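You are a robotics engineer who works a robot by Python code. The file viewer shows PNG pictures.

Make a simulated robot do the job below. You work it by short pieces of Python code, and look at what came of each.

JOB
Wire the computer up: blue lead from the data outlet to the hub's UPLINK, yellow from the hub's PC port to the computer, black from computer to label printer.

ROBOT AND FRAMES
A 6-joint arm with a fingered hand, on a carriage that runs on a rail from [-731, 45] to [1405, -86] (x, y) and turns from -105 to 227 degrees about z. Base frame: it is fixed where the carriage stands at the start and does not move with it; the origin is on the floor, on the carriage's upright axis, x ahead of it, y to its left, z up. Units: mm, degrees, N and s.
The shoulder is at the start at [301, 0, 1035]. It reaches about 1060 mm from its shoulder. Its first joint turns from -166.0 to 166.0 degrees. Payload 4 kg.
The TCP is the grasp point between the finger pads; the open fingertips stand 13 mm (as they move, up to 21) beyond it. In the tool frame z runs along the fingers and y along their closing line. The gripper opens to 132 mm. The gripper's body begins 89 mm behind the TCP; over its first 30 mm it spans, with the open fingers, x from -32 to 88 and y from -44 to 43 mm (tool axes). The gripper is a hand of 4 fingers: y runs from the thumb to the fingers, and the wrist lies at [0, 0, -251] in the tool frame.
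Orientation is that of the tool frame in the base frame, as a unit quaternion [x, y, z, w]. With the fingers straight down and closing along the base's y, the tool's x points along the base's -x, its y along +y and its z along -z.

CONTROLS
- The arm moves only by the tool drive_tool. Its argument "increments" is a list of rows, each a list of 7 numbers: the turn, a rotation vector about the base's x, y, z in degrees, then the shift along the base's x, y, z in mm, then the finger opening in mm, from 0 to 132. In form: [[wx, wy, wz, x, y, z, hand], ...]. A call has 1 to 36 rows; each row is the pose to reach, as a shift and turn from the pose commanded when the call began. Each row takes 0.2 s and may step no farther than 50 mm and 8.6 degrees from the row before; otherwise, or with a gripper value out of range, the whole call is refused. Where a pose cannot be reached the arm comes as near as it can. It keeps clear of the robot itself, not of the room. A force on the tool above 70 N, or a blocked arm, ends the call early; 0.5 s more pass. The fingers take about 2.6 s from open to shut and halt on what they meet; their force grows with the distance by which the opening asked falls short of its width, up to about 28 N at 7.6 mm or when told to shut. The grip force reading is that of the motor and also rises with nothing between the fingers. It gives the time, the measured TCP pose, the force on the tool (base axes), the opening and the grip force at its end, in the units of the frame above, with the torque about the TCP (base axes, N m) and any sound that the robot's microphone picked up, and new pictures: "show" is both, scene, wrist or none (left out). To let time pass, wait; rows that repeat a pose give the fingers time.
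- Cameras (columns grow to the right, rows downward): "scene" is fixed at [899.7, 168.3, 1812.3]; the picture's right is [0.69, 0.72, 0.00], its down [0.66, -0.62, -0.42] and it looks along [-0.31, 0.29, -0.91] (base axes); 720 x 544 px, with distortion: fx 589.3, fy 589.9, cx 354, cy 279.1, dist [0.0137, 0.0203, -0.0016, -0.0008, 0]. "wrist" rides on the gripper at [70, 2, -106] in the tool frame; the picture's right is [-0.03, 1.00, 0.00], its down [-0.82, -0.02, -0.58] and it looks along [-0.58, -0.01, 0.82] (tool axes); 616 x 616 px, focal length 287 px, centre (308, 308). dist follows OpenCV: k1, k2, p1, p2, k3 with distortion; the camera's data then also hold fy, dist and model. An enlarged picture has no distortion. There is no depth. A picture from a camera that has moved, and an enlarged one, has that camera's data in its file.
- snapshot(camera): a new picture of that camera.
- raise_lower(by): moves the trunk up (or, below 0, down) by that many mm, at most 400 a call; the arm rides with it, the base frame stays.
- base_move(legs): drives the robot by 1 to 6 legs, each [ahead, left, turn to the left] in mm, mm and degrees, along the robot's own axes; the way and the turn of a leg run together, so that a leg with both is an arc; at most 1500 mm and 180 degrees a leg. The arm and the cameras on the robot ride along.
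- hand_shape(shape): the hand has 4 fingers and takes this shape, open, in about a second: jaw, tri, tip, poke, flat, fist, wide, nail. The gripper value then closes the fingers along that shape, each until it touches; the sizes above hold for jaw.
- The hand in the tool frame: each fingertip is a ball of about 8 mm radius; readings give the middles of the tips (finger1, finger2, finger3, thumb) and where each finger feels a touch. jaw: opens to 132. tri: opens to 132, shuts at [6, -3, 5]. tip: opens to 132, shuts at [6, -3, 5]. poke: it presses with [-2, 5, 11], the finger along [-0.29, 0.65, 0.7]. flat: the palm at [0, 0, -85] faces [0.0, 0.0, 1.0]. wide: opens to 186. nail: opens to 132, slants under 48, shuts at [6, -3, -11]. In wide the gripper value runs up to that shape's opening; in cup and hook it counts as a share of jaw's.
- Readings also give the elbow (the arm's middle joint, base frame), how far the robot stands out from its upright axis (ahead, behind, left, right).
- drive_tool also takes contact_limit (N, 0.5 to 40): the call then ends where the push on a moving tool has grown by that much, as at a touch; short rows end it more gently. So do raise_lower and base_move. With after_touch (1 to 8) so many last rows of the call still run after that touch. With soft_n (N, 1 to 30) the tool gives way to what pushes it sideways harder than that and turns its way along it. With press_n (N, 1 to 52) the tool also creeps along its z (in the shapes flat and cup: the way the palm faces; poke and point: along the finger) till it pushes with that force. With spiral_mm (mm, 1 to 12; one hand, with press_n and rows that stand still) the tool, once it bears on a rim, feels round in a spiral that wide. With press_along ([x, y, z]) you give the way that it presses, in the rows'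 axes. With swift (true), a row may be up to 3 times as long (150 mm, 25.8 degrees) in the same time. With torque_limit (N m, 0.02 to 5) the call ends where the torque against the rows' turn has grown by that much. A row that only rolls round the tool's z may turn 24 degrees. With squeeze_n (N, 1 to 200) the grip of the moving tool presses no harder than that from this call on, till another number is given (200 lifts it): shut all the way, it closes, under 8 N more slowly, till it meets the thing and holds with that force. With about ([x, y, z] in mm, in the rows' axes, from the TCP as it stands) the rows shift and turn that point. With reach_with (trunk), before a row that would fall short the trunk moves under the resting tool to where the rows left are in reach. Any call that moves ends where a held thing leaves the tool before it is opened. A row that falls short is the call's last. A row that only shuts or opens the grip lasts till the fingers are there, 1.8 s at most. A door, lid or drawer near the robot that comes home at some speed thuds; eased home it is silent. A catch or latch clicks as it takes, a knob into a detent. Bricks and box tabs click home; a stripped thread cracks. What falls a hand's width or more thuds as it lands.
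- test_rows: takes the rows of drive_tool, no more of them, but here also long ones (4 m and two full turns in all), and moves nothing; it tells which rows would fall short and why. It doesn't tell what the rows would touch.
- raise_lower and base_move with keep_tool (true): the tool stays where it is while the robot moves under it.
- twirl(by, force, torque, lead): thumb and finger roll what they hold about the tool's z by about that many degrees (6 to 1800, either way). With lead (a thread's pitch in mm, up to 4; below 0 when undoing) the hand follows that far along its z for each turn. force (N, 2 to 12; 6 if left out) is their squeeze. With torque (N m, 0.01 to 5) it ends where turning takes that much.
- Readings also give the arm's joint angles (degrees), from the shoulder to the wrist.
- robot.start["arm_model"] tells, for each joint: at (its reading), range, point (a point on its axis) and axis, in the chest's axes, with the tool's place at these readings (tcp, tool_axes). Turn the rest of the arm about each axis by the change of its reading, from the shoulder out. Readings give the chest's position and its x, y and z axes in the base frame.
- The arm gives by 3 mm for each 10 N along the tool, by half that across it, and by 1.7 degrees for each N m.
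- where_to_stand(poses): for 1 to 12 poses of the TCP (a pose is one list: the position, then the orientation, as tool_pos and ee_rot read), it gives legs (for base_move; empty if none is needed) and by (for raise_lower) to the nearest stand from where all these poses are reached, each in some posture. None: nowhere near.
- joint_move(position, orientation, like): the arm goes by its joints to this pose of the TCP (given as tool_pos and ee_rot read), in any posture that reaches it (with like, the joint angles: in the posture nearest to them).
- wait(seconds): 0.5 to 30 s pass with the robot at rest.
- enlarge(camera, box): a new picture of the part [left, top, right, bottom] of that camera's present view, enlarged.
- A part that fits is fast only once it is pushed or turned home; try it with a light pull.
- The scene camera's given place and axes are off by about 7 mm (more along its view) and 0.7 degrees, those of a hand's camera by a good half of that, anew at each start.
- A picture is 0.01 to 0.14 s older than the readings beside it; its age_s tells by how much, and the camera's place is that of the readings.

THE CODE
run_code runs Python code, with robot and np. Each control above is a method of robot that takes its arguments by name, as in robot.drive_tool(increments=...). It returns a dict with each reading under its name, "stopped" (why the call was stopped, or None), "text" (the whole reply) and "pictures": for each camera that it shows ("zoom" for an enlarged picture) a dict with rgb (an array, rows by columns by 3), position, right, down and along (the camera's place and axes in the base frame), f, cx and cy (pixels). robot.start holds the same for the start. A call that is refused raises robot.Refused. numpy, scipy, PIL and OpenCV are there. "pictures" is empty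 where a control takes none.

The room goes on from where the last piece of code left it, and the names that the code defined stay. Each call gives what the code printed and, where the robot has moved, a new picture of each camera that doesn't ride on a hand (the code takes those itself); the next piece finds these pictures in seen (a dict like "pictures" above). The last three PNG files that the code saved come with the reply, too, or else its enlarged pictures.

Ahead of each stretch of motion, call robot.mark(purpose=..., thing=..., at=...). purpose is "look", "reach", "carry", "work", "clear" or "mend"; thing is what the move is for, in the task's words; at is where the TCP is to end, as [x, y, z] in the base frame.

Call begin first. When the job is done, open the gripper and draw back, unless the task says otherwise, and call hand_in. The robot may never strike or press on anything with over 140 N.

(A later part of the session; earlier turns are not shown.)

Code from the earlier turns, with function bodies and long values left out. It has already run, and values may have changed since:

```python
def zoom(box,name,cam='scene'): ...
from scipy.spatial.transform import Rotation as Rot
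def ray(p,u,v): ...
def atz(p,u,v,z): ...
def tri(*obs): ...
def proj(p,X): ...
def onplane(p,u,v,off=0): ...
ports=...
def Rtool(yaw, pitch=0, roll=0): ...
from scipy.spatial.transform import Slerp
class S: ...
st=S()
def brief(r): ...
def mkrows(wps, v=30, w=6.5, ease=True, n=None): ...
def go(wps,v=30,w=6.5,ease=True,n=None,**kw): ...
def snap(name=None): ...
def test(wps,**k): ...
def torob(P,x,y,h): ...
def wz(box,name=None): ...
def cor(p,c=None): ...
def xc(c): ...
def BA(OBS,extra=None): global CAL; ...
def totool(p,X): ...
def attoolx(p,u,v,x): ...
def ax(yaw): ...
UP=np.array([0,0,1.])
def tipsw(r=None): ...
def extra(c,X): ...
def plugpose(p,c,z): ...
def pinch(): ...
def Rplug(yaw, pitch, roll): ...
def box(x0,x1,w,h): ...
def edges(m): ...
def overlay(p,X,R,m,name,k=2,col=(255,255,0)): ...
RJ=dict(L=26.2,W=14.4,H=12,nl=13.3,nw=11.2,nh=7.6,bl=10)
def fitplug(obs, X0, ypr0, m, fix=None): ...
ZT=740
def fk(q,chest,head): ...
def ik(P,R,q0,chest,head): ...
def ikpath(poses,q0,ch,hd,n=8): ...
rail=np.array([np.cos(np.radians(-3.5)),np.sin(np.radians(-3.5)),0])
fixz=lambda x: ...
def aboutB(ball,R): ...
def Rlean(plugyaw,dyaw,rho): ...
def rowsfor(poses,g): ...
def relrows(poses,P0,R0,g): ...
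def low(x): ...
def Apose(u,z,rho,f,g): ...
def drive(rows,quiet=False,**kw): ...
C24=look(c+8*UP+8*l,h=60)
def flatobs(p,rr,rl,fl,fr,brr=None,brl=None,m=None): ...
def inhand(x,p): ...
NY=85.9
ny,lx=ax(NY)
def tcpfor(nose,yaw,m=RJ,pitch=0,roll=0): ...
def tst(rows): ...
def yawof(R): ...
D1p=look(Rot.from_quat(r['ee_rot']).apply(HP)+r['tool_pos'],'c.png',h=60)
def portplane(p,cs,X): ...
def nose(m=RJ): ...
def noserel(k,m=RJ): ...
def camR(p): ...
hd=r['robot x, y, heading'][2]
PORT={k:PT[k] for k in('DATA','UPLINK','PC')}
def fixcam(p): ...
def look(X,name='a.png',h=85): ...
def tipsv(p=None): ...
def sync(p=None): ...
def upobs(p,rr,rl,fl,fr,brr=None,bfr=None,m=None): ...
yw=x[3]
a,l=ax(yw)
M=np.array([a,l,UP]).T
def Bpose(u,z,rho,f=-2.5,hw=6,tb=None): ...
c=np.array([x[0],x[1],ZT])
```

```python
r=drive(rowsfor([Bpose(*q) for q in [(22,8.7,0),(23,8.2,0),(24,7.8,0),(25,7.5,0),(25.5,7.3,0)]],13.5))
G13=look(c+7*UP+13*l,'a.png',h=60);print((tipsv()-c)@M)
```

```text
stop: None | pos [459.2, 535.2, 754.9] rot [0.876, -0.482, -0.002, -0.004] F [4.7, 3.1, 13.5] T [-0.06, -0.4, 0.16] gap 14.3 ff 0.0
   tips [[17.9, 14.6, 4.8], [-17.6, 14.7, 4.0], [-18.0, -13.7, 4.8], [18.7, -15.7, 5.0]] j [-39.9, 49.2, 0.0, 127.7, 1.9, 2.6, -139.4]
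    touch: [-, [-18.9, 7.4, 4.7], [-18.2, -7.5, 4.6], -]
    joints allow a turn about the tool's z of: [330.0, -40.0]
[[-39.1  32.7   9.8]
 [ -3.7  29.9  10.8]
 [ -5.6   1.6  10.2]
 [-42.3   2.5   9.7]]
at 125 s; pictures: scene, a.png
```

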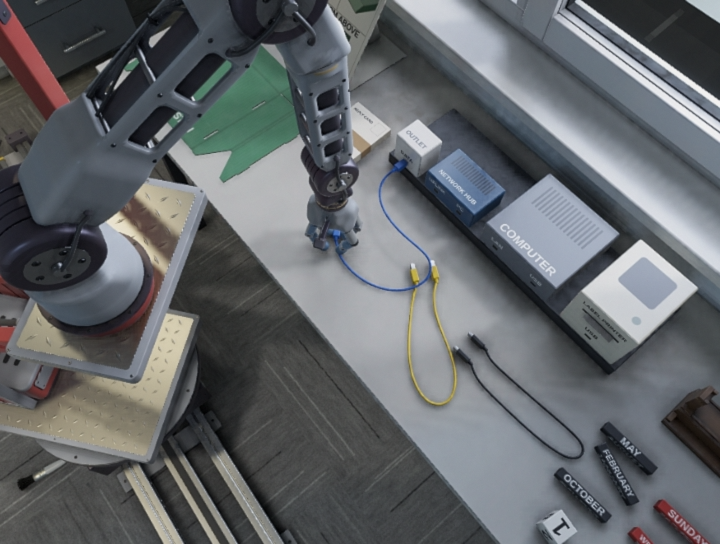

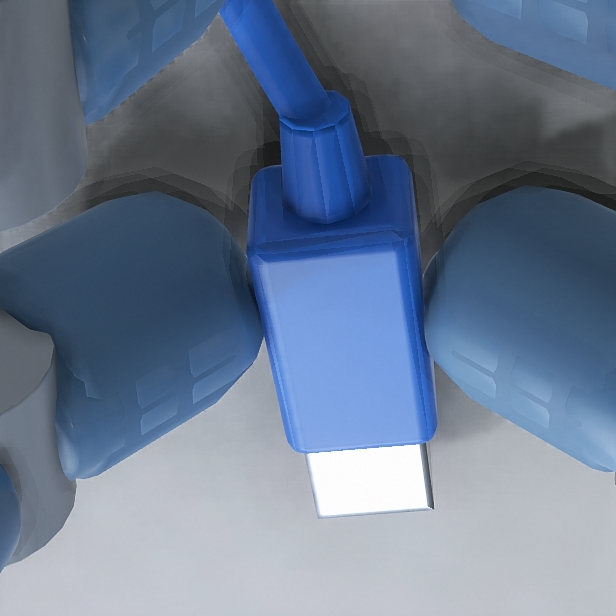

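```python
r=drive([[0,0,0,*(-.8*l+.8*UP),0],[0,0,0,*(-1*l+1.5*UP),0]],squeeze_n=200)
G14=look(c+7*UP+15*l,'a.png',h=60);print((tipsv()-c)@M)
```

```text
stop: None | pos [459.1, 536.6, 755.2] rot [0.875, -0.484, -0.001, -0.003] F [3.5, 1.8, 12.1] T [-0.1, -0.28, 0.07] gap 9.4 ff 0.0
   tips [[17.8, 4.9, 6.4], [-18.0, 15.4, 7.2], [-18.1, -14.4, 5.0], [17.8, -14.3, 5.1]] j [-39.8, 49.1, 0.0, 127.6, 2.1, 2.9, -139.6]
    touch: [-, [-20.1, 7.6, 6.1], -, -]
    joints allow a turn about the tool's z of: [320.0, -40.0]
[[-39.8  21.9   8. ]
 [ -3.3  29.4   7.3]
 [ -5.7  -0.3   9.6]
 [-41.4   2.8   9.3]]
at 127 s; pictures: scene, a.png
```

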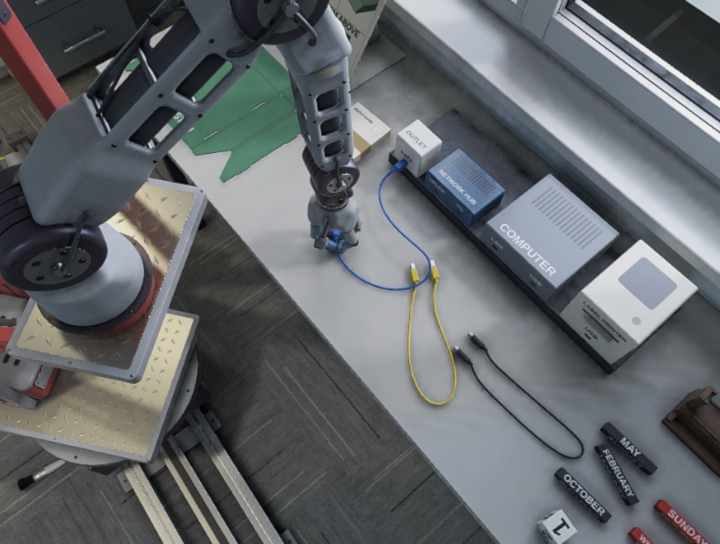

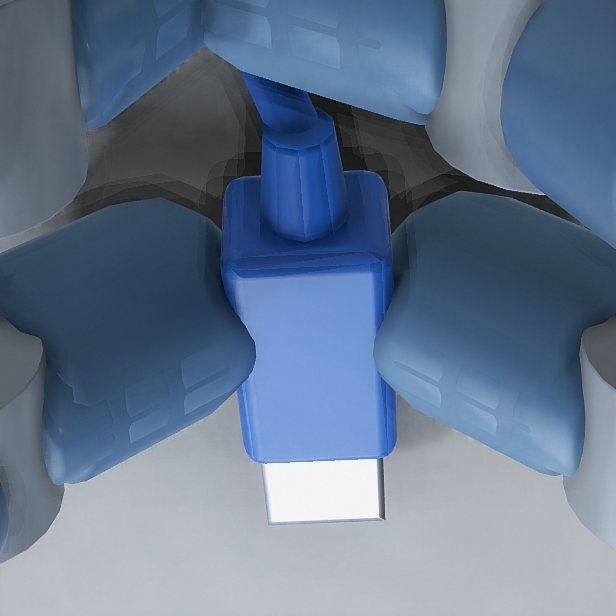

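```python
r=drive([[0,0,0,*(-.5*l+1*UP),0],[0,0,0,*(-1*l+2*UP),0],[0,0,0,*(-1*l+2*UP),0]])
G14=look(c+7*UP+15*l,'a.png',h=60);print((tipsv()-c)@M)
```

```text
stop: None | pos [457.9, 536.8, 753.4] rot [0.876, -0.483, -0.003, -0.001] F [0.3, 0.6, 1.6] T [-0.01, 0.03, 0.05] gap 9.0 ff 28.7
   tips [[17.1, -1.5, 2.2], [-18.3, 12.2, 4.1], [-18.1, -11.5, 4.3], [18.9, -11.0, 4.5]] j [-39.7, 49.2, 0.0, 127.4, 5.2, 3.3, -142.8]
    touch: [-, [-19.5, 7.0, 4.5], [-18.0, -7.5, 4.5], -]
    joints allow a turn about the tool's z of: [320.0, -40.0]
[[-39.   16.3  12. ]
 [ -2.5  27.   10.4]
 [ -4.7   3.4  10.1]
 [-41.6   7.    9.7]]
at 132 s; pictures: scene, a.png
```

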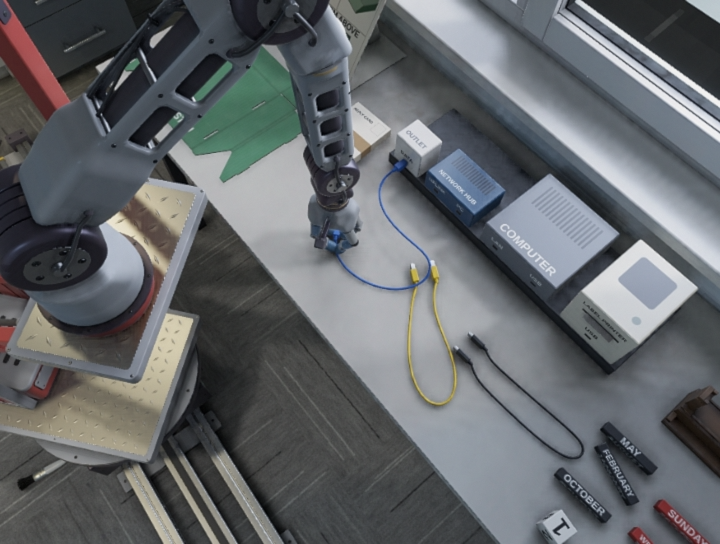

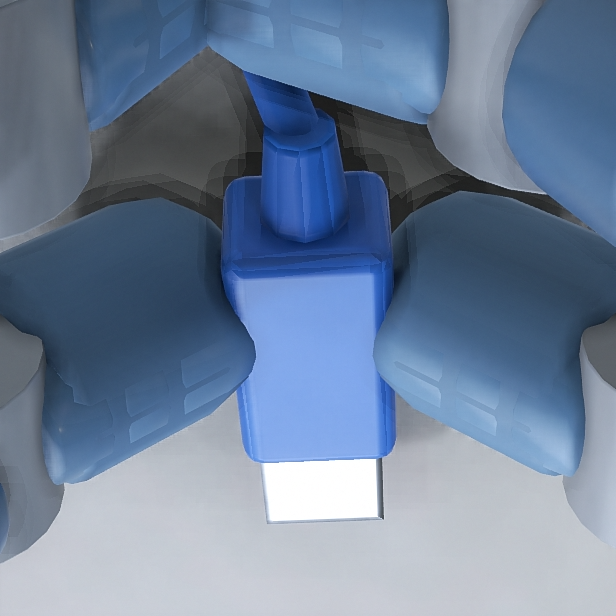

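```python
x=fitplug(flatobs(G14,(223,268),(391,262),(394,455),(246,460),(226,180),(386,174)),c+6*UP+15*l,[yw,0,0],RJ,lambda x:[(x[2]-746)*3,x[4]*.7,x[5]*.3])
HP,HR=inhand(x,G14);print(HP,(HR*Rot.from_quat([0,1,0,0])).as_euler('ZYX',degrees=True))
sync()
P2,R2=tcpfor(PORT['UPLINK']-0.8*UP-11*ny,NY)
y0=yawof(st.R)
wps=[(st.p+[0,1,14],Rtool(y0),0),(np.array([470,590,828.]),Rtool(100),0),(P2-42*ny+18*UP+[-10,0,0],R2,0),(P2-14*ny+1*UP,R2,0),(P2,R2,0)]
t_=tst(mkrows(wps,v=17,w=5));print(t_)
if t_.startswith('every'):
    robot.mark(purpose='carry',thing='blue lead, second plug, to the UPLINK port',at=list(P2))
    r=go(wps,v=17,w=5);noserel('UPLINK')
    H1=look(PORT['UPLINK']-18*ny,'a.png',h=60)
```

```text
fit [445.2 555.9 746.4 124.6  -3.5   0.6] cost 15.7
[-23.    0.5   8.1] [-2.5  3.9 -0.5]
every row is in reach
stop: None | pos [527.9, 690.3, 797.3] rot [-0.666, 0.746, 0.018, 0.025] F [-0.3, 0.4, 0.4] T [-0.02, -0.07, 0.04] gap 8.9 ff 27.4
   tips [[17.1, -1.5, 2.2], [-18.3, 12.2, 4.1], [-18.1, -11.5, 4.3], [18.9, -11.0, 4.5]] j [-37.1, 51.3, 0.0, 102.1, 0.8, 23.1, -102.2]
    touch: [-, [-18.7, 6.7, 3.5], [-18.1, -6.8, 3.3], -]
    joints allow a turn about the tool's z of: [270.0, -70.0]
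nose-port (fwd,left,up) [-9.2 -1.  -0.6] ypr [86.   0.4  0. ]
at 141 s; pictures: scene, a.png
```

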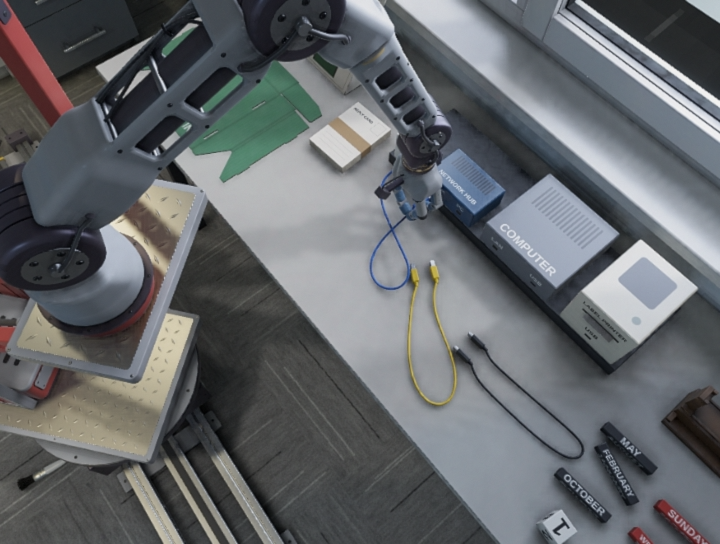

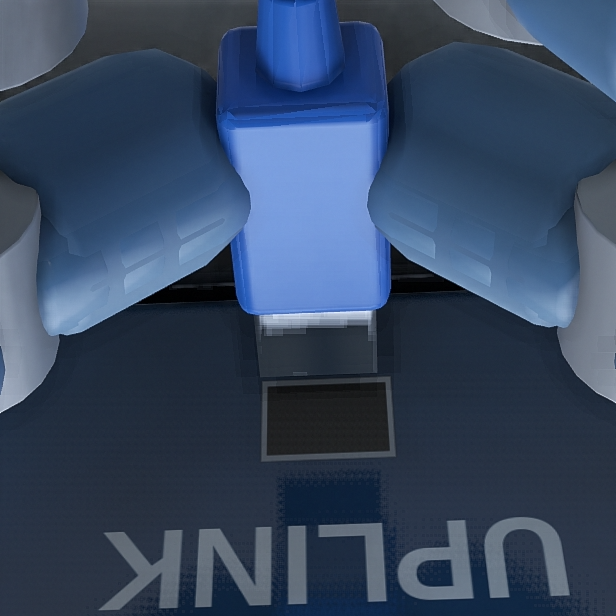

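```python
def inplug(p,uv,X,R,z):
    o,d=ray(cor(p),*uv);o=R.inv().apply(o-X);d=R.inv().apply(d);return o+d*(z-o[2])/d[2]
def fitin(p,obs,m,zfix,ypr=(0,0,0),w=(0,0,0),wz_=2):
    y0=yawof(p['tR'])
    x=fitplug(obs,p['tR'].apply([-20,0,zfix])+p['tp'],[y0,0,0],m,lambda x:[(totool(p,x[:3])[2]-zfix)*wz_]+list((x[3:]-np.array([y0,0,0])-ypr)*np.array(w)))
    hp,hr=inhand(x,p);print('  in hand',hp,(hr*Rot.from_quat([0,1,0,0])).as_euler('ZYX',degrees=True));return x,hp,hr
x1,_,_=fitin(C24,flatobs(C24,(225,238),(389,222),(406,443),(259,453),(227,165),(385,152)),RJ,8)
print([inplug(C24,q,x1[:3],Rplug(*x1[3:]),3.9) for q in[(288,526),(402,518)]])
x2,_,_=fitin(D1p,flatobs(D1p,(214,247),(380,233),(392,449),(245,459),(215,171),(372,157)),RJ,8)
print([inplug(D1p,q,x2[:3],Rplug(*x2[3:]),3.9) for q in[(271,532),(386,525)]])
x3,_,_=fitin(G14,flatobs(G14,(223,268),(391,262),(394,455),(246,460),(226,180),(386,174)),RJ,7.5)
print([inplug(G14,q,x3[:3],Rplug(*x3[3:]),3.9) for q in[(268,523),(383,519)]])
x4,hp,hr=fitin(H1,flatobs(H1,(217,115),(388,108),(389,309),(240,313),(221,30),(381,24)),RJ,7.5)
print([inplug(H1,q,x4[:3],Rplug(*x4[3:]),3.9) for q in[(260,376),(377,373)]])
cH=[(261,381),(391,377),(396,457),(261,461)]
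P=portplane(H1,cH,PORT['UPLINK']);print(PORT['UPLINK'])
overlay(H1,x4[:3],Rplug(*x4[3:]),RJ,'a.png',1)
```

```text
fit [624.1 497.1 746.8 147.3   1.5   0.3] cost 5.7
  in hand [-19.3   1.9   7.4] [-5.1 -1.   0.2]
[array([24.5, -5.4,  3.9]), array([24.6,  6. ,  3.9])]
fit [443.  656.9 800.2  88.9  -1.5  -1.2] cost 2.6
  in hand [-19.3   1.3   7.6] [-4.3  1.2  0.7]
[array([24.9, -5.5,  3.9]), array([25.1,  5.9,  3.9])]
fit [445.9 554.8 747.7 124.6  -5.3   0.7] cost 7.5
  in hand [-21.7   0.5   6.8] [-2.5  5.6 -0.6]
[array([25.1, -5.8,  3.9]), array([25. ,  5.9,  3.9])]
fit [529.  711.6 792.2  85.7  -0.4  -0.2] cost 9.8
  in hand [-21.7   0.5   6.7] [-2.2  3.9 -0.3]
[array([24.4, -5.9,  3.9]), array([24.6,  5.9,  3.9])]
w 14.53 14.33 h 10.57 10.6 dz -0.01 0.01 [531.3 749.2 791.3]
[531.6 749.2 791.1]
at 141 s; pictures: a.png
```

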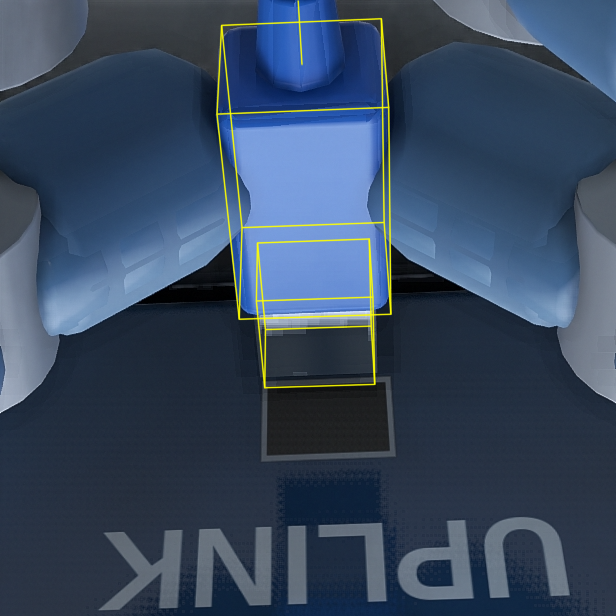

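```python
HP,HR=np.array([-21.7,.5,6.9]),Rot.from_euler('ZYX',[-2.3,4.4,-.4],degrees=True)*Rot.from_quat([0,1,0,0])
robot.mark(purpose='work',thing='blue lead: push the plug into the UPLINK port',at=list(st.p+23*ny))
rows=[[0,0,0,*(ny*i*2+min(i/3,1)*(-0.8*UP+0.5*lx)),0] for i in range(1,9)]
r=drive(rows,contact_limit=6);noserel('UPLINK')
H2=look(PORT['UPLINK']-6*ny,'a.png',h=45)
```

```text
stop: None | pos [527.0, 705.3, 796.6] rot [-0.666, 0.746, 0.018, 0.025] F [0.4, -2.0, -1.1] T [-0.03, 0.03, 0.01] gap 8.9 ff 28.3
   tips [[17.1, -1.5, 2.2], [-18.3, 12.2, 4.1], [-18.1, -11.5, 4.3], [18.9, -11.0, 4.5]] j [-37.6, 52.5, 0.0, 99.2, 0.7, 24.8, -101.7]
    touch: [-, [-19.5, 7.3, 4.3], [-17.9, -7.2, 4.2], -]
    joints allow a turn about the tool's z of: [270.0, -70.0]
nose-port (fwd,left,up) [ 4.4  0.9 -0.5] ypr [85.8  0.9 -0.1]
at 145 s; pictures: scene, a.png
```

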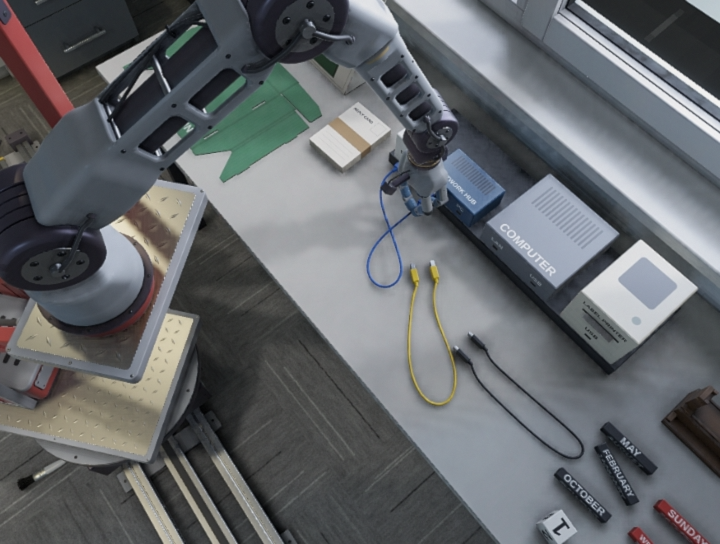

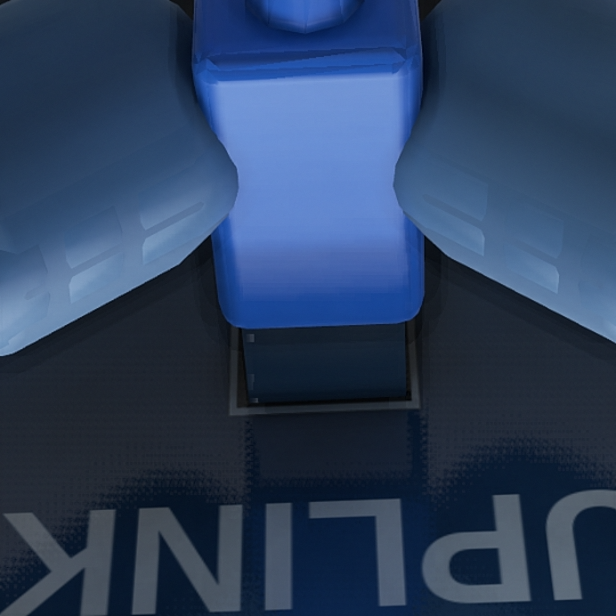

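```python
r=drive([[0,0,0,*(ny*i*1.5-.3*UP),0] for i in range(1,9)],contact_limit=18);noserel('UPLINK')
H3=look(PORT['UPLINK']-6*ny,'a.png',h=45)
if 'heard' in r['text']:
    f=-np.array(r['wrist_force'])@ny;d=min(f*0.42+1.2,7)
    r=drive([[0,0,0,*(-ny*d*k),0] for k in (.35,.7,1,1,1)]);noserel('UPLINK')
    H4=look(PORT['UPLINK']-6*ny,'b.png',h=45)
```

```text
stop: None | pos [529.2, 712.3, 796.2] rot [-0.666, 0.746, 0.017, 0.022] F [-0.7, -8.8, 0.6] T [0.03, 0.03, 0.0] gap 8.9 ff 28.0
   tips [[17.1, -1.5, 2.2], [-18.3, 12.2, 4.1], [-18.1, -11.5, 4.3], [18.9, -11.0, 4.5]] j [-37.8, 53.3, 0.0, 97.1, 0.6, 26.4, -101.4]
    touch: [-, [-19.3, 7.4, 3.9], [-18.0, -7.6, 4.2], -]
    joints allow a turn about the tool's z of: [270.0, -70.0]
nose-port (fwd,left,up) [11.5 -0.7 -1.1] ypr [85.8  1.2  0. ]
at 150 s; pictures: scene, a.png
```

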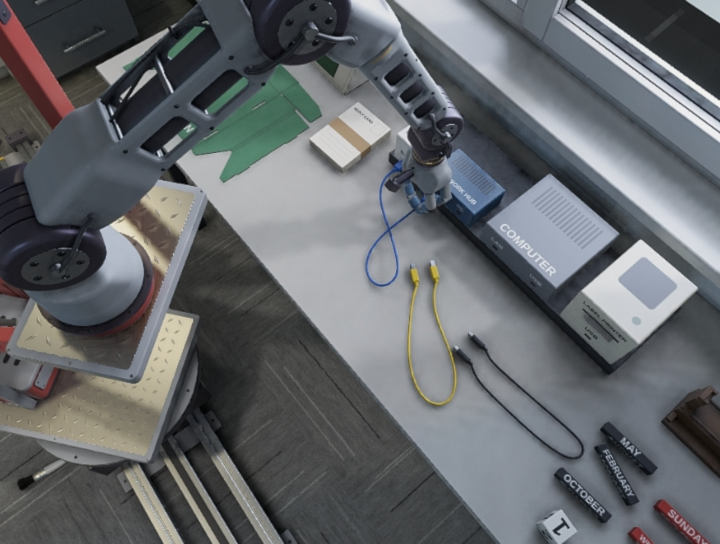

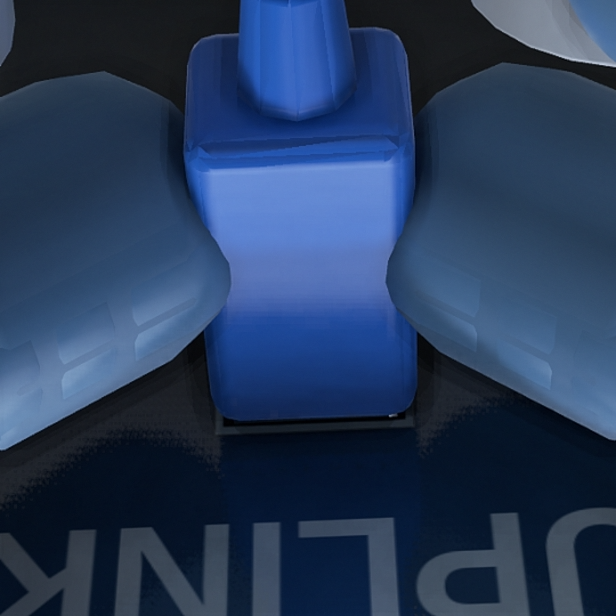

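```python
r=drive([[0,0,0,*(ny*i*.8),0] for i in range(1,4)],contact_limit=12);noserel('UPLINK')
H3=look(PORT['UPLINK']-6*ny,'a.png',h=45)
```

```text
stop: None | pos [527.3, 714.9, 796.0] rot [-0.666, 0.746, 0.017, 0.022] F [-1.0, -9.3, -0.2] T [-0.05, 0.01, -0.01] gap 8.9 ff 27.7
   tips [[17.1, -1.5, 2.2], [-18.3, 12.2, 4.1], [-18.1, -11.5, 4.3], [18.9, -11.0, 4.5]] j [-37.8, 53.4, 0.0, 96.7, 0.6, 26.7, -101.3]
    touch: [-, [-18.8, 6.7, 4.1], [-17.7, -6.4, 4.4], -]
    joints allow a turn about the tool's z of: [270.0, -70.0]
    heard: snap
nose-port (fwd,left,up) [13.9  1.3 -1.3] ypr [85.8  1.2  0. ]
at 155 s; pictures: scene, a.png
```

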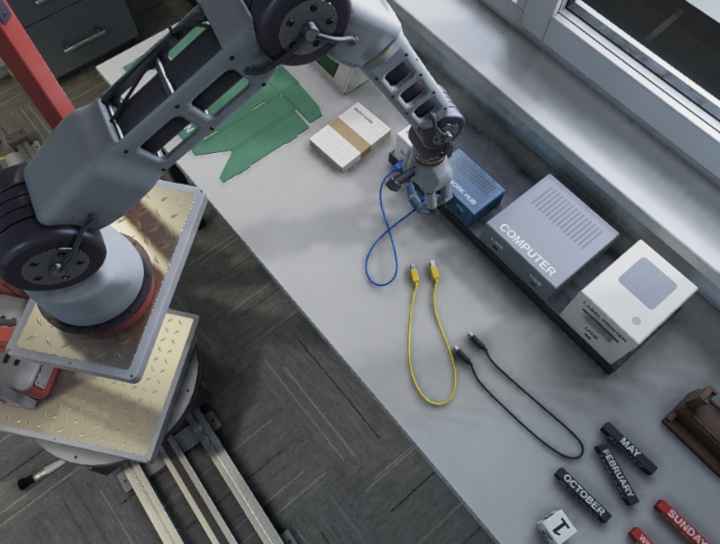

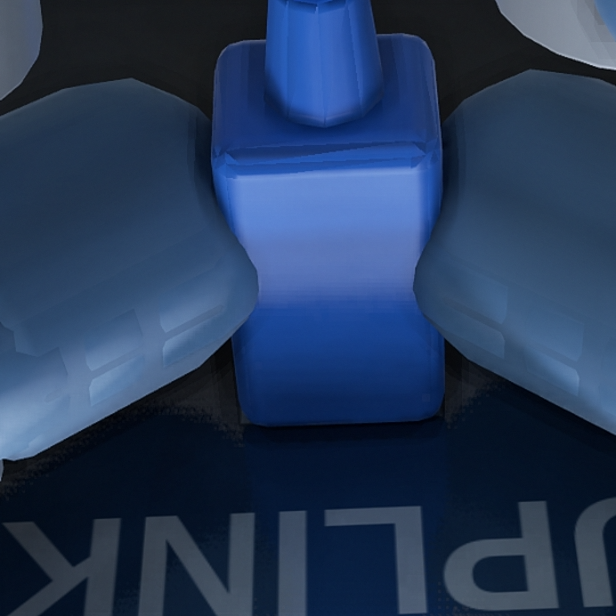

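```python
r=drive([[0,0,0,*(ny*i),0] for i in (.8,1.6,1.6,1.6)]);noserel('UPLINK')
H4=look(PORT['UPLINK']-6*ny,'a.png',h=45)
```

```text
stop: None | pos [528.7, 716.1, 794.9] rot [-0.666, 0.746, 0.017, 0.022] F [-1.3, -12.2, 1.3] T [0.0, 0.0, -0.01] gap 8.9 ff 27.7
   tips [[17.1, -1.5, 2.2], [-18.3, 12.2, 4.1], [-18.1, -11.5, 4.3], [18.9, -11.0, 4.5]] j [-37.8, 53.6, 0.0, 96.5, 0.6, 26.8, -101.3]
    mean force: [-1.18, -12.4, 0.43]
    touch: [-, [-19.1, 7.0, 3.9], [-18.2, -7.4, 4.1], -]
    joints allow a turn about the tool's z of: [270.0, -70.0]
nose-port (fwd,left,up) [15.2  0.  -2.4] ypr [85.8  1.2  0. ]
at 159 s; pictures: scene, a.png
```

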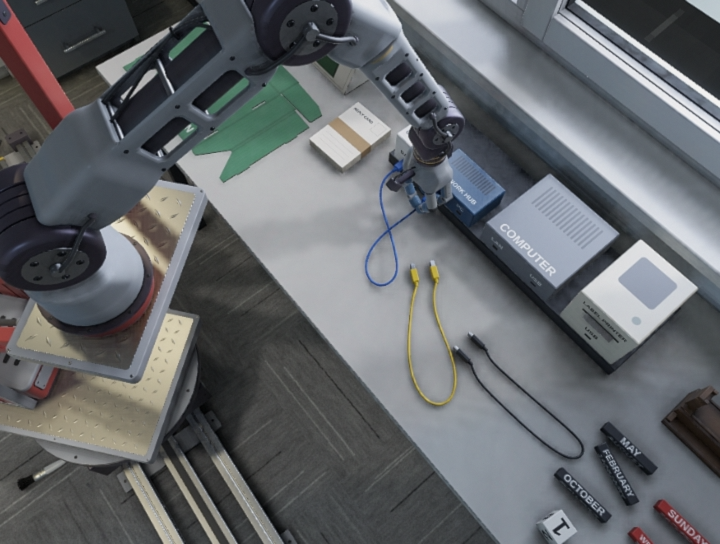

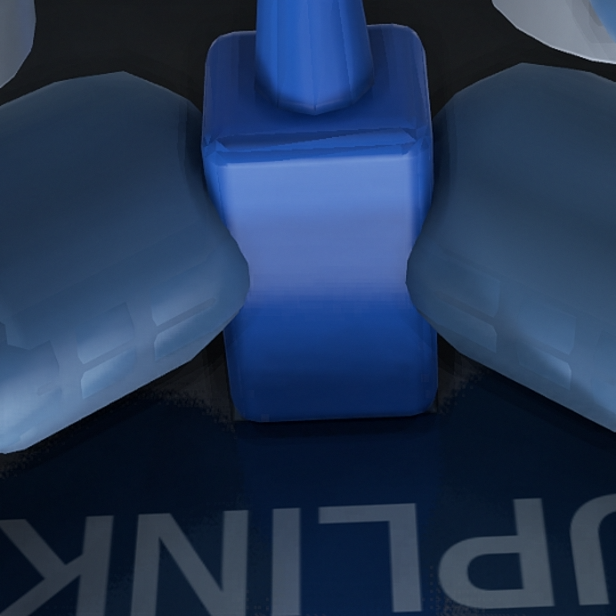

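```python
robot.mark(purpose='clear',thing='blue lead, plug in the UPLINK port',at=[600,630,870])
r=drive([[0,0,0,*(-ny*2),0],[0,0,0,*(-ny*4.2),0],[0,0,0,*(-ny*4.2),26],[0,0,0,*(-ny*4.2),26]],quiet=True);print(r['fingertips'],r['wrist_force'])
r=go([(st.p-3*ny+25*UP,st.R,26),(st.p-25*ny+58*UP+[15,0,0],Rtool(90),24),(np.array([600,630,870.]),Rtool(105),20)],v=25)
leg=Rot.from_euler('z',-hd,degrees=True).apply(250*rail)
robot.mark(purpose='reach',thing='yellow lead',at=[600,630,870])
r=robot.base_move(legs=[[float(leg[0]),float(leg[1]),0]],keep_tool=True);st.r=r;brief(r);print(r['chest position'],r['robot x, y, heading'])
st.p=np.array(r['tool_pos']);st.R=Rot.from_quat(r['ee_rot']);ch=np.array(r['chest position']);hd=r['robot x, y, heading'][2]
p=snap('a.png');Y0=look([632,615,747],'b.png',h=70);zs=zoom([370,140,470,230],'c.png')
```

```text
[[17.9, 21.0, 4.8], [-18.0, 21.7, 5.2], [-18.1, -21.6, 4.7], [18.7, -21.7, 5.9]] [0.5, 0.0, 0.5]
stop: None | pos [600.4, 631.5, 872.7] rot [0.792, -0.61, 0.002, 0.001] F [0.2, -0.8, -0.4] T [-0.04, 0.02, -0.02] gap 20.5 ff 0.0
   tips [[18.3, 19.2, 5.1], [-17.4, 19.5, 5.5], [-18.4, -19.8, 5.3], [18.9, -18.6, 6.4]] j [-28.3, 42.3, 0.0, 105.3, -0.5, 32.4, -131.3]
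    joints allow a turn about the tool's z of: [300.0, -40.0]
stop: None | pos [594.3, 632.0, 872.0] rot [0.793, -0.609, 0.003, 0.0] F [0.1, -0.2, 1.0] T [0.01, -0.02, -0.02] gap 20.4 ff 0.2
   tips [[18.3, 19.2, 5.1], [-17.4, 19.5, 5.5], [-18.4, -19.8, 5.3], [18.9, -18.6, 6.4]] j [-55.3, 38.8, 0.0, 113.6, -0.6, 27.8, -104.1]
[595.4, 126.3, 1132.4] [381.9, -24.6, 34.8]
at 169 s; pictures: scene, a.png, b.png, c.png
```

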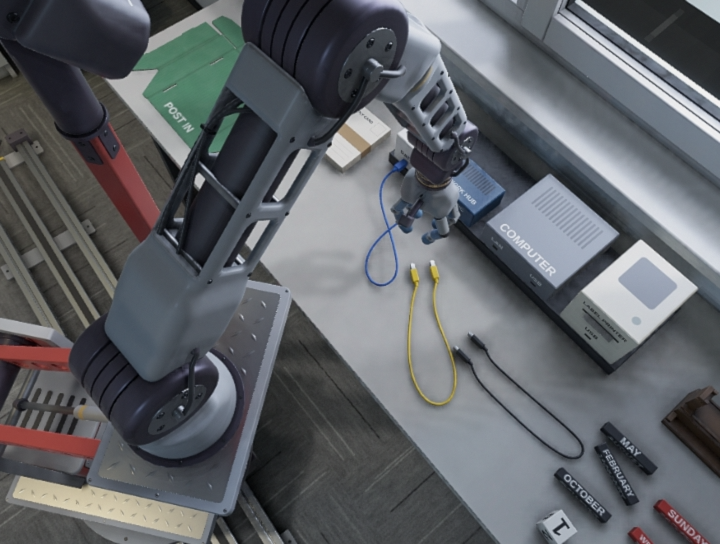

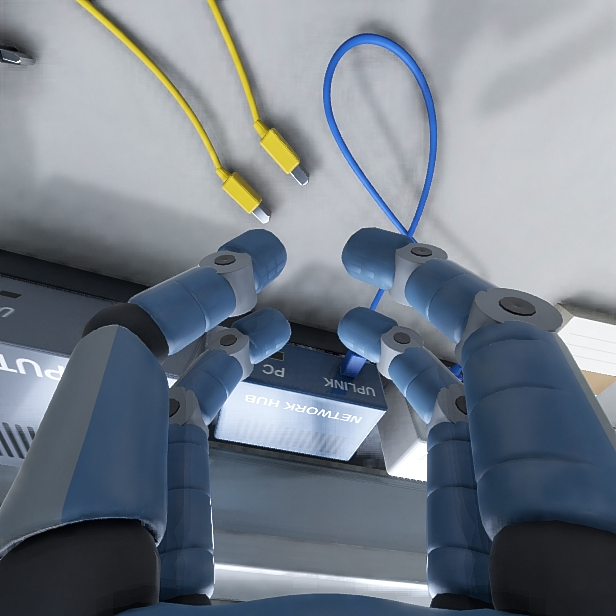

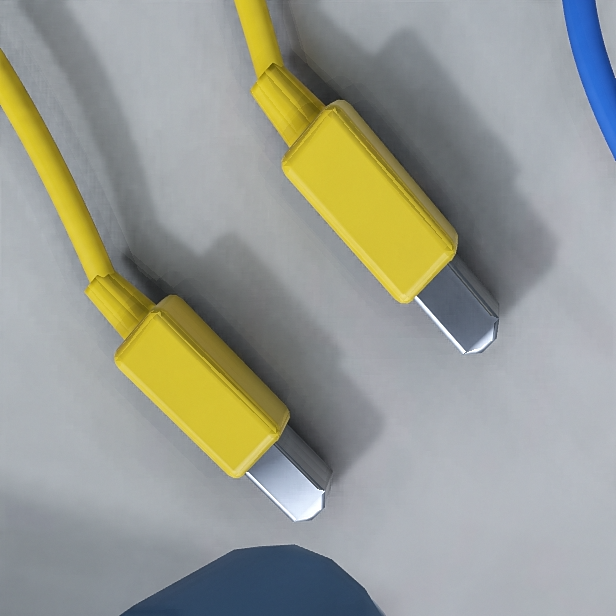

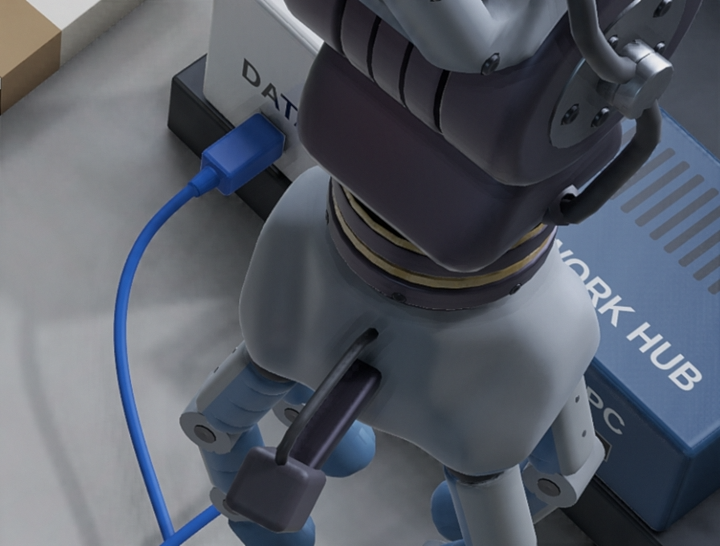

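```python
cy1,yy1=plugpose(Y0,[(281,166),(334,107),(455,252),(403,305)],754.4)
c,yw=plugpose(Y0,[(113,360),(158,309),(278,434),(234,479)],754.4)
a,l=ax(yw);M=np.array([a,l,UP]).T;c[2]=ZT
sync();DY=-4;TB=np.array([-18,14.8,5.1])
P1,R1=Bpose(1.3,26,21.5)
ikpath([Bpose(1.3,26,21.5),Bpose(12,16,13),Bpose(25,8,0)],st.r['joint angles'],ch,hd,n=4)
wps=[(P1+[-6,2,45],Rlean(yw,DY-12,14),13.5),(P1+10*UP,R1,13.5),(P1,R1,13.5)]
t_=tst(mkrows(wps,v=16,w=5));print(t_)
if t_.startswith('every'):
    robot.mark(purpose='reach',thing='yellow lead, first plug',at=list(P1))
    r=go(wps,v=16,w=5)
    Y1=look(c+10*UP,'a.png',h=60);print((tipsv()-c)@M)
```

```text
centre [625.2 597.4 754.4] yaw 146.3 len 25.6 w 11.2 11.2
centre [647.5 630.9 754.4] yaw 146.0 len 25.6 w 11.3 11.1
[ -42.9   58.8   94.4   10.6   47.3 -162.9] err 0.0 wrist [720.8 701.2 999.7] j5 -1.0 12.0 j7 -163.0 -104.0
[ -44.7   55.6  103.2    9.4   33.5 -160.8] err 0.0 wrist [ 694.8  662.7 1002.9] j5 9.0 11.0 j7 -163.0 -161.0
[ -48.1   52.   115.1    0.    12.9 -149.1] err 0.0 wrist [ 655.5  604.4 1004.5] j5 0.0 9.0 j7 -161.0 -149.0
every row is in reach
stop: None | pos [669.2, 624.1, 765.7] rot [0.928, -0.321, -0.048, 0.181] F [-0.3, 0.3, 0.4] T [0.02, 0.01, 0.01] gap 12.5 ff 0.0
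   tips [[17.5, 15.0, 5.2], [-18.4, 15.1, 4.4], [-18.0, -14.1, 4.6], [19.6, -13.4, 4.8]] j [-42.6, 58.8, 0.0, 94.7, 10.8, 47.2, -162.9]
    joints allow a turn about the tool's z of: [330.0, -10.0]
[[-38.8  11.   27.1]
 [ -3.    8.4  27. ]
 [ -5.5 -18.5  16.1]
 [-43.  -15.3  17.1]]
at 171 s; pictures: scene, a.png
```

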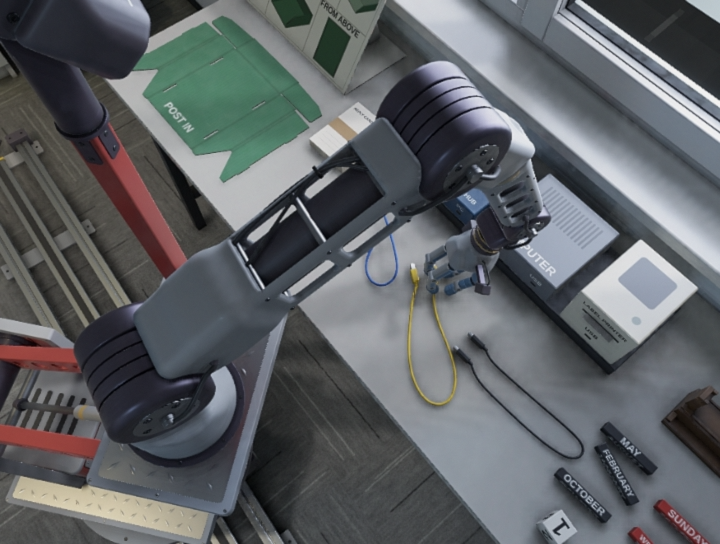

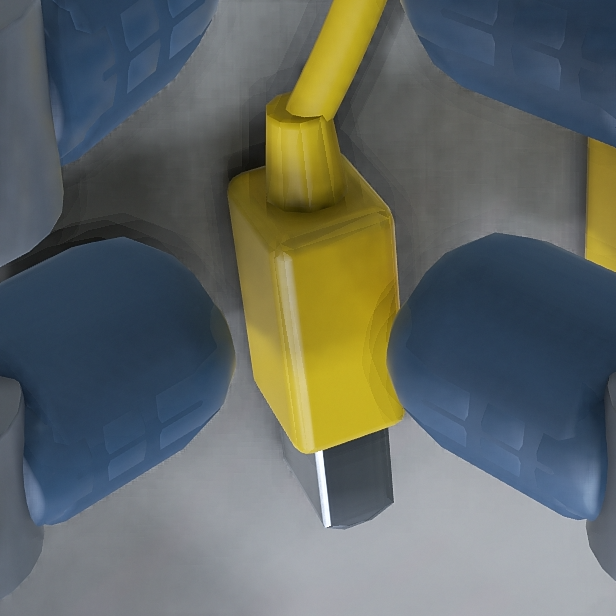

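```python
def fitup(p,pts,m=RJ):
    x=fitplug(upobs(p,*pts,m=m),c+m['W']/2*UP,[yw,0,90],m,lambda x:[(x[2]-(ZT+m['W']/2))*1.5,x[4]*.5,(x[5]-90)*.5])
    print('  B rel',(tipsv(p)[1]-x[:3])@M+[0,0,m['W']/2],'A rel',(tipsv(p)[2]-x[:3])@M+[0,0,m['W']/2]);return x
x=fitup(Y1,[(279,247),(391,211),(403,419),(304,453),(229,180),(255,382)])
c=np.array([x[0],x[1],x[2]-7.2]);TB=np.array(st.r['fingertips'][1]);sync();print(c)
robot.mark(purpose='work',thing='yellow lead, first plug: roll it onto its wide side',at=list(Bpose(24,8,0)[0]))
r=drive(rowsfor([Bpose(*q) for q in [(1.4,24.8,21.5),(1.3,22.8,21.4),(1.3,21.3,21.1),(1.3,20.3,20.7),(1.4,20.0,20.5)]],13.5))
Y2=look(c+10*UP,'a.png',h=60);print((tipsv()-c)@M)
```

```text
fit [645.5 631.3 747.3 145.6   1.8  89. ] cost 1.3
  B rel [-4.8  7.6 26.9] A rel [ -7.3 -19.4  16. ]
[645.5 631.3 740.1]
stop: None | pos [666.7, 626.5, 760.9] rot [0.93, -0.319, -0.045, 0.174] F [-2.0, -0.4, 4.2] T [0.03, 0.1, -0.01] gap 12.7 ff 0.1
   tips [[17.5, 15.0, 5.2], [-17.5, 15.7, 4.1], [-18.0, -14.1, 4.6], [18.6, -14.4, 5.6]] j [-43.0, 59.1, 0.0, 94.8, 10.6, 45.9, -162.6]
    touch: [-, [-19.1, 12.1, 10.9], -, -]
    joints allow a turn about the tool's z of: [330.0, -10.0]
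[[-37.1   8.7  21.4]
 [ -2.2   6.7  21.8]
 [ -3.7 -20.9  10.8]
 [-40.3 -18.5  10.7]]
at 173 s; pictures: scene, a.png
```

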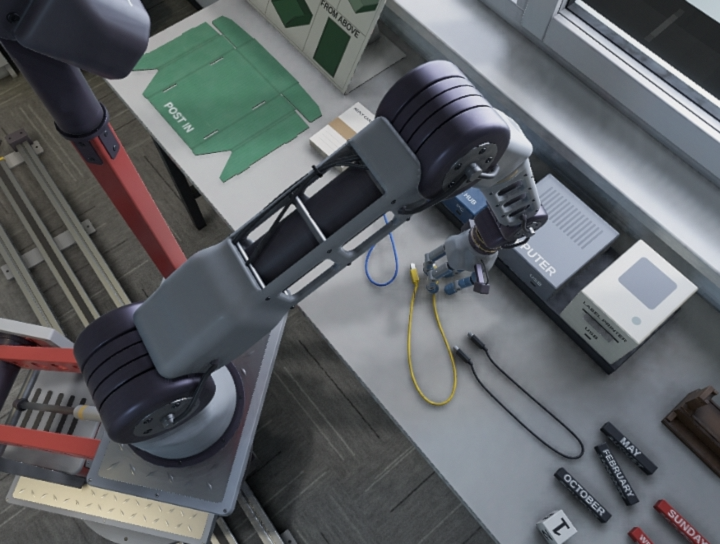

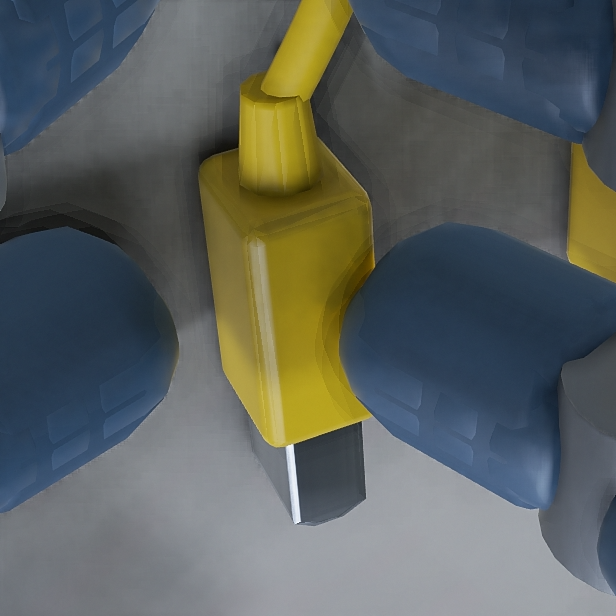

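```python
ROLL1=[(2.8,20.0,20.3),(4.2,19.8,19.8),(5.6,19.5,19.2),(7,19,18.3),(8.5,18.4,17.2),(9.7,17.7,16),(10.9,17,14.6),(12,16.2,13.2),(13,15.4,11.6),(14,14.6,10),(15,13.7,8.3)]
ROLL2=[(16,12.8,6.6),(17,11.9,4.9),(18,11,3.2),(19,10.2,1.6),(20,9.5,0.3),(21,9.0,0),(22,8.5,0),(23,8.0,0),(24,7.6,0),(24.8,7.3,0)]
r=drive(rowsfor([Bpose(*q) for q in ROLL1],13.5))
Y3=look(c+9*UP+7*l,'a.png',h=60);print((tipsv()-c)@M)
```

```text
stop: None | pos [659.1, 614.3, 757.6] rot [0.944, -0.322, -0.018, 0.069] F [1.2, 0.7, 3.1] T [0.06, -0.02, -0.01] gap 13.6 ff 0.1
   tips [[17.5, 15.0, 5.2], [-18.7, 15.1, 5.8], [-18.3, -16.2, 5.5], [18.8, -15.1, 5.4]] j [-45.8, 54.0, 0.0, 107.4, 7.6, 26.2, -158.5]
    touch: [-, [-18.0, 8.2, 7.7], [-20.8, -12.8, 12.1], -]
    joints allow a turn about the tool's z of: [330.0, -10.0]
[[-37.2  22.2  13.8]
 [ -1.1  20.1  12.9]
 [ -3.5 -10.9   8.7]
 [-40.5  -7.4   9.4]]
at 175 s; pictures: scene, a.png
```

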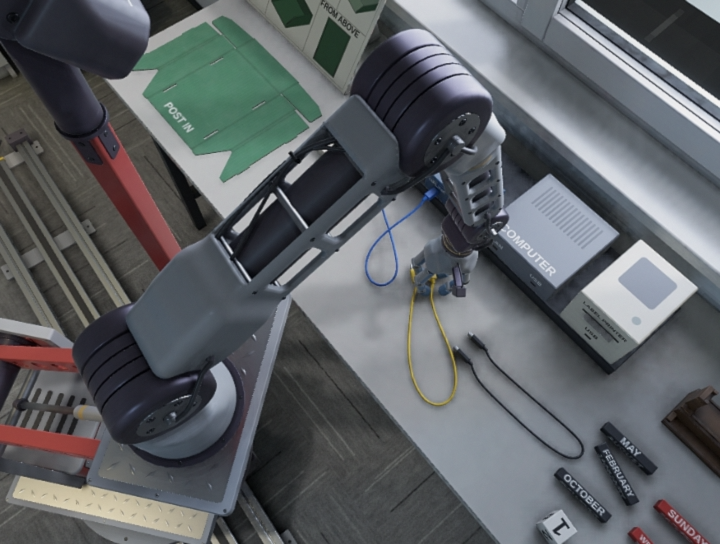

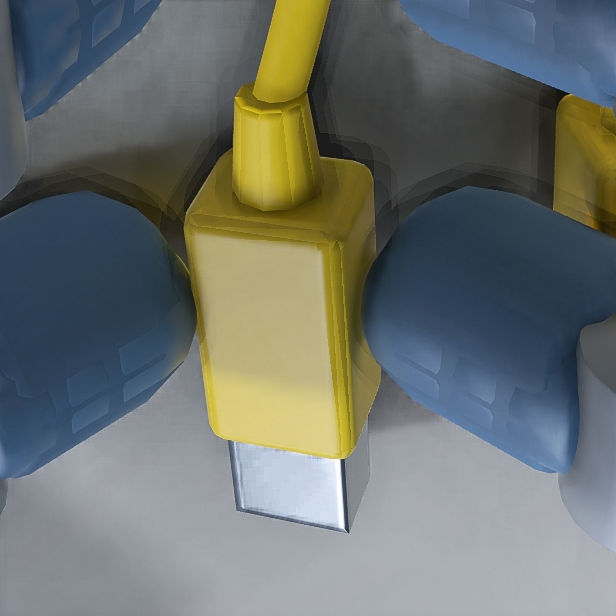

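```python
r=drive(rowsfor([Bpose(*q) for q in [(15.8,13.2,6.4),(16.6,12.3,4.6),(17.5,11.4,2.9),(18.4,10.6,1.3),(19.3,9.9,0),(20.2,9.5,0)]],13.5))
Y4=look(c+7*UP+11*l,'a.png',h=60);print((tipsv()-c)@M)
```

```text
stop: None | pos [656.6, 610.9, 754.0] rot [0.946, -0.324, -0.003, 0.0] F [1.1, -0.5, 1.9] T [-0.01, -0.02, -0.03] gap 14.0 ff 0.1
   tips [[17.5, 15.0, 5.2], [-18.7, 15.1, 5.8], [-17.8, -14.7, 4.8], [18.8, -15.1, 5.4]] j [-47.7, 52.1, 0.0, 114.2, 0.7, 13.7, -150.1]
    touch: [[20.3, 13.6, 14.1], [-19.1, 21.2, 2.4], [-18.5, -8.5, 3.9], [15.3, -16.7, 14.1]]
    joints allow a turn about the tool's z of: [320.0, -20.0]
[[-37.2  27.3   8.8]
 [ -1.1  25.    8.4]
 [ -4.   -4.7   9.3]
 [-40.5  -2.7   8.6]]
at 177 s; pictures: scene, a.png
```

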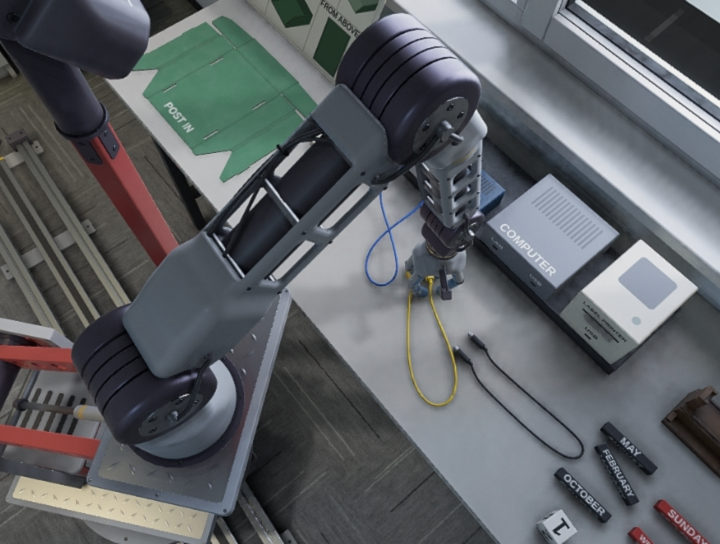

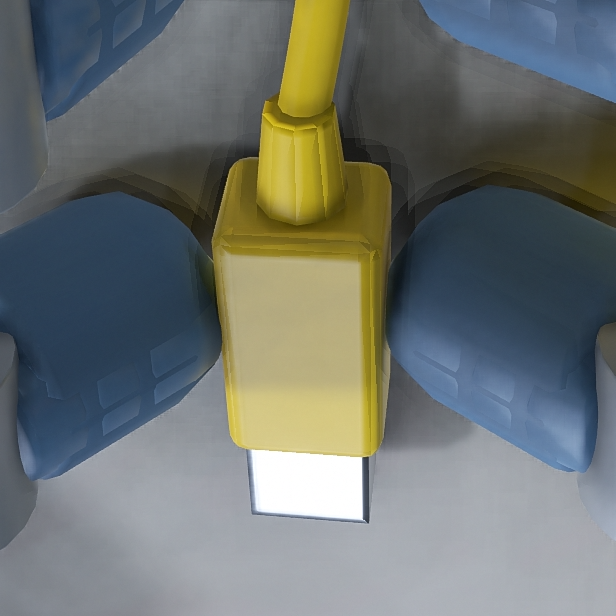

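```python
robot.mark(purpose='reach',thing='yellow lead, first plug: grip',at=list(st.p))
r=drive([[0,0,0,*(-.5*l+1.2*UP),13.5],[0,0,0,*(-.5*l+1.2*UP),0],[0,0,0,*(-.5*l+1.4*UP),0],[0,0,0,*(-.5*l+1.4*UP),0]],squeeze_n=200)
Y5=look(c+7*UP+10*l,'a.png',h=60);print((tipsv()-c)@M)
```

```text
stop: None | pos [657.0, 610.4, 756.9] rot [0.946, -0.324, -0.002, 0.001] F [-1.0, -0.6, 1.3] T [-0.02, -0.02, -0.02] gap 0.3 ff 28.0
   tips [[18.2, 4.8, 6.3], [-18.2, 11.4, 4.9], [-17.9, -12.4, 4.6], [19.3, -1.7, 5.3]] j [-47.8, 51.9, 0.0, 114.3, 0.6, 13.8, -150.0]
    touch: [-, [-18.2, 6.6, 5.2], [-17.8, -7.5, 3.7], -]
    joints allow a turn about the tool's z of: [320.0, -20.0]
[[-39.5  16.8  10. ]
 [ -2.7  20.9  11.6]
 [ -4.6  -2.8  11.8]
 [-41.   10.4  11. ]]
at 179 s; pictures: scene, a.png
```

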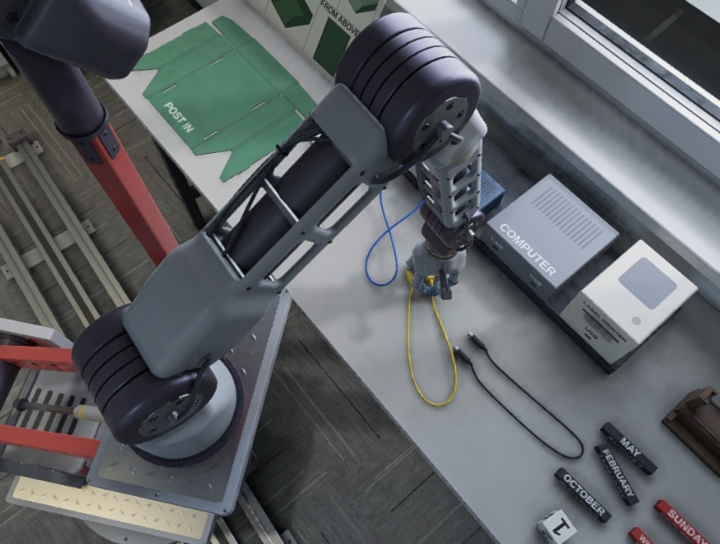

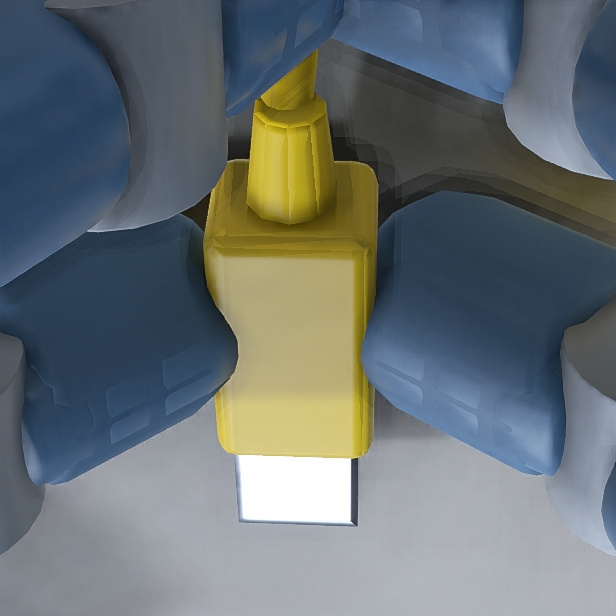

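```python
def noseobs(p,r_,l_,m=RJ): return [(p,(m['L']/2+m['nl']-1.6,-m['nw']/2-.15,m['nh']/2),r_),(p,(m['L']/2+m['nl']-1.6,m['nw']/2+.15,m['nh']/2),l_)]
x,HP,HR=fitin(Y5,flatobs(Y5,(205,243),(372,248),(369,457),(221,453),(221,162),(376,165))+noseobs(Y5,(240,523),(357,526)),RJ,7.5,wz_=1)
overlay(Y5,x[:3],Rplug(*x[3:]),RJ,'b.png',1)
def onfront(p,uv):
    o,d=ray(cor(p),*uv);return o+d*((PORT['UPLINK']-o)@ny)/(d@ny)
for k in ports: print(k,onfront(ports[k][0],xc(ports[k][1])))
for k in ('LAN','USB','PUSB'): PORT[k]=onfront(ports[k][0],xc(ports[k][1]))
sync();y0=yawof(st.R)
P2,R2=tcpfor(PORT['LAN']-0.5*UP-12*ny,NY)
wps=[(st.p+[0,1,14],st.R,0),(P2-40*ny+8*UP+[-14,0,0],Slerp([0,1],Rot.concatenate([st.R,R2]))(.72),0),(P2-12*ny+1*UP,R2,0),(P2,R2,0)]
t_=tst(mkrows(wps,v=15,w=5.5));print(t_)
```

```text
fit [642.2 622.7 751.  142.8  -2.1   4.5] cost 4.2
  in hand [-19.7  -0.6   5.6] [-0.6  2.3 -4.3]
DATA [439.  755.8 790.9]
UPLINK [532.  749.2 791.8]
PC [598.3 744.4 792.6]
LAN [700.7 737.1 793.5]
USB [800.5 729.9 794.3]
PUSB [934.9 720.3 796.1]
every row is in reach
at 179 s; pictures: scene, b.png
```

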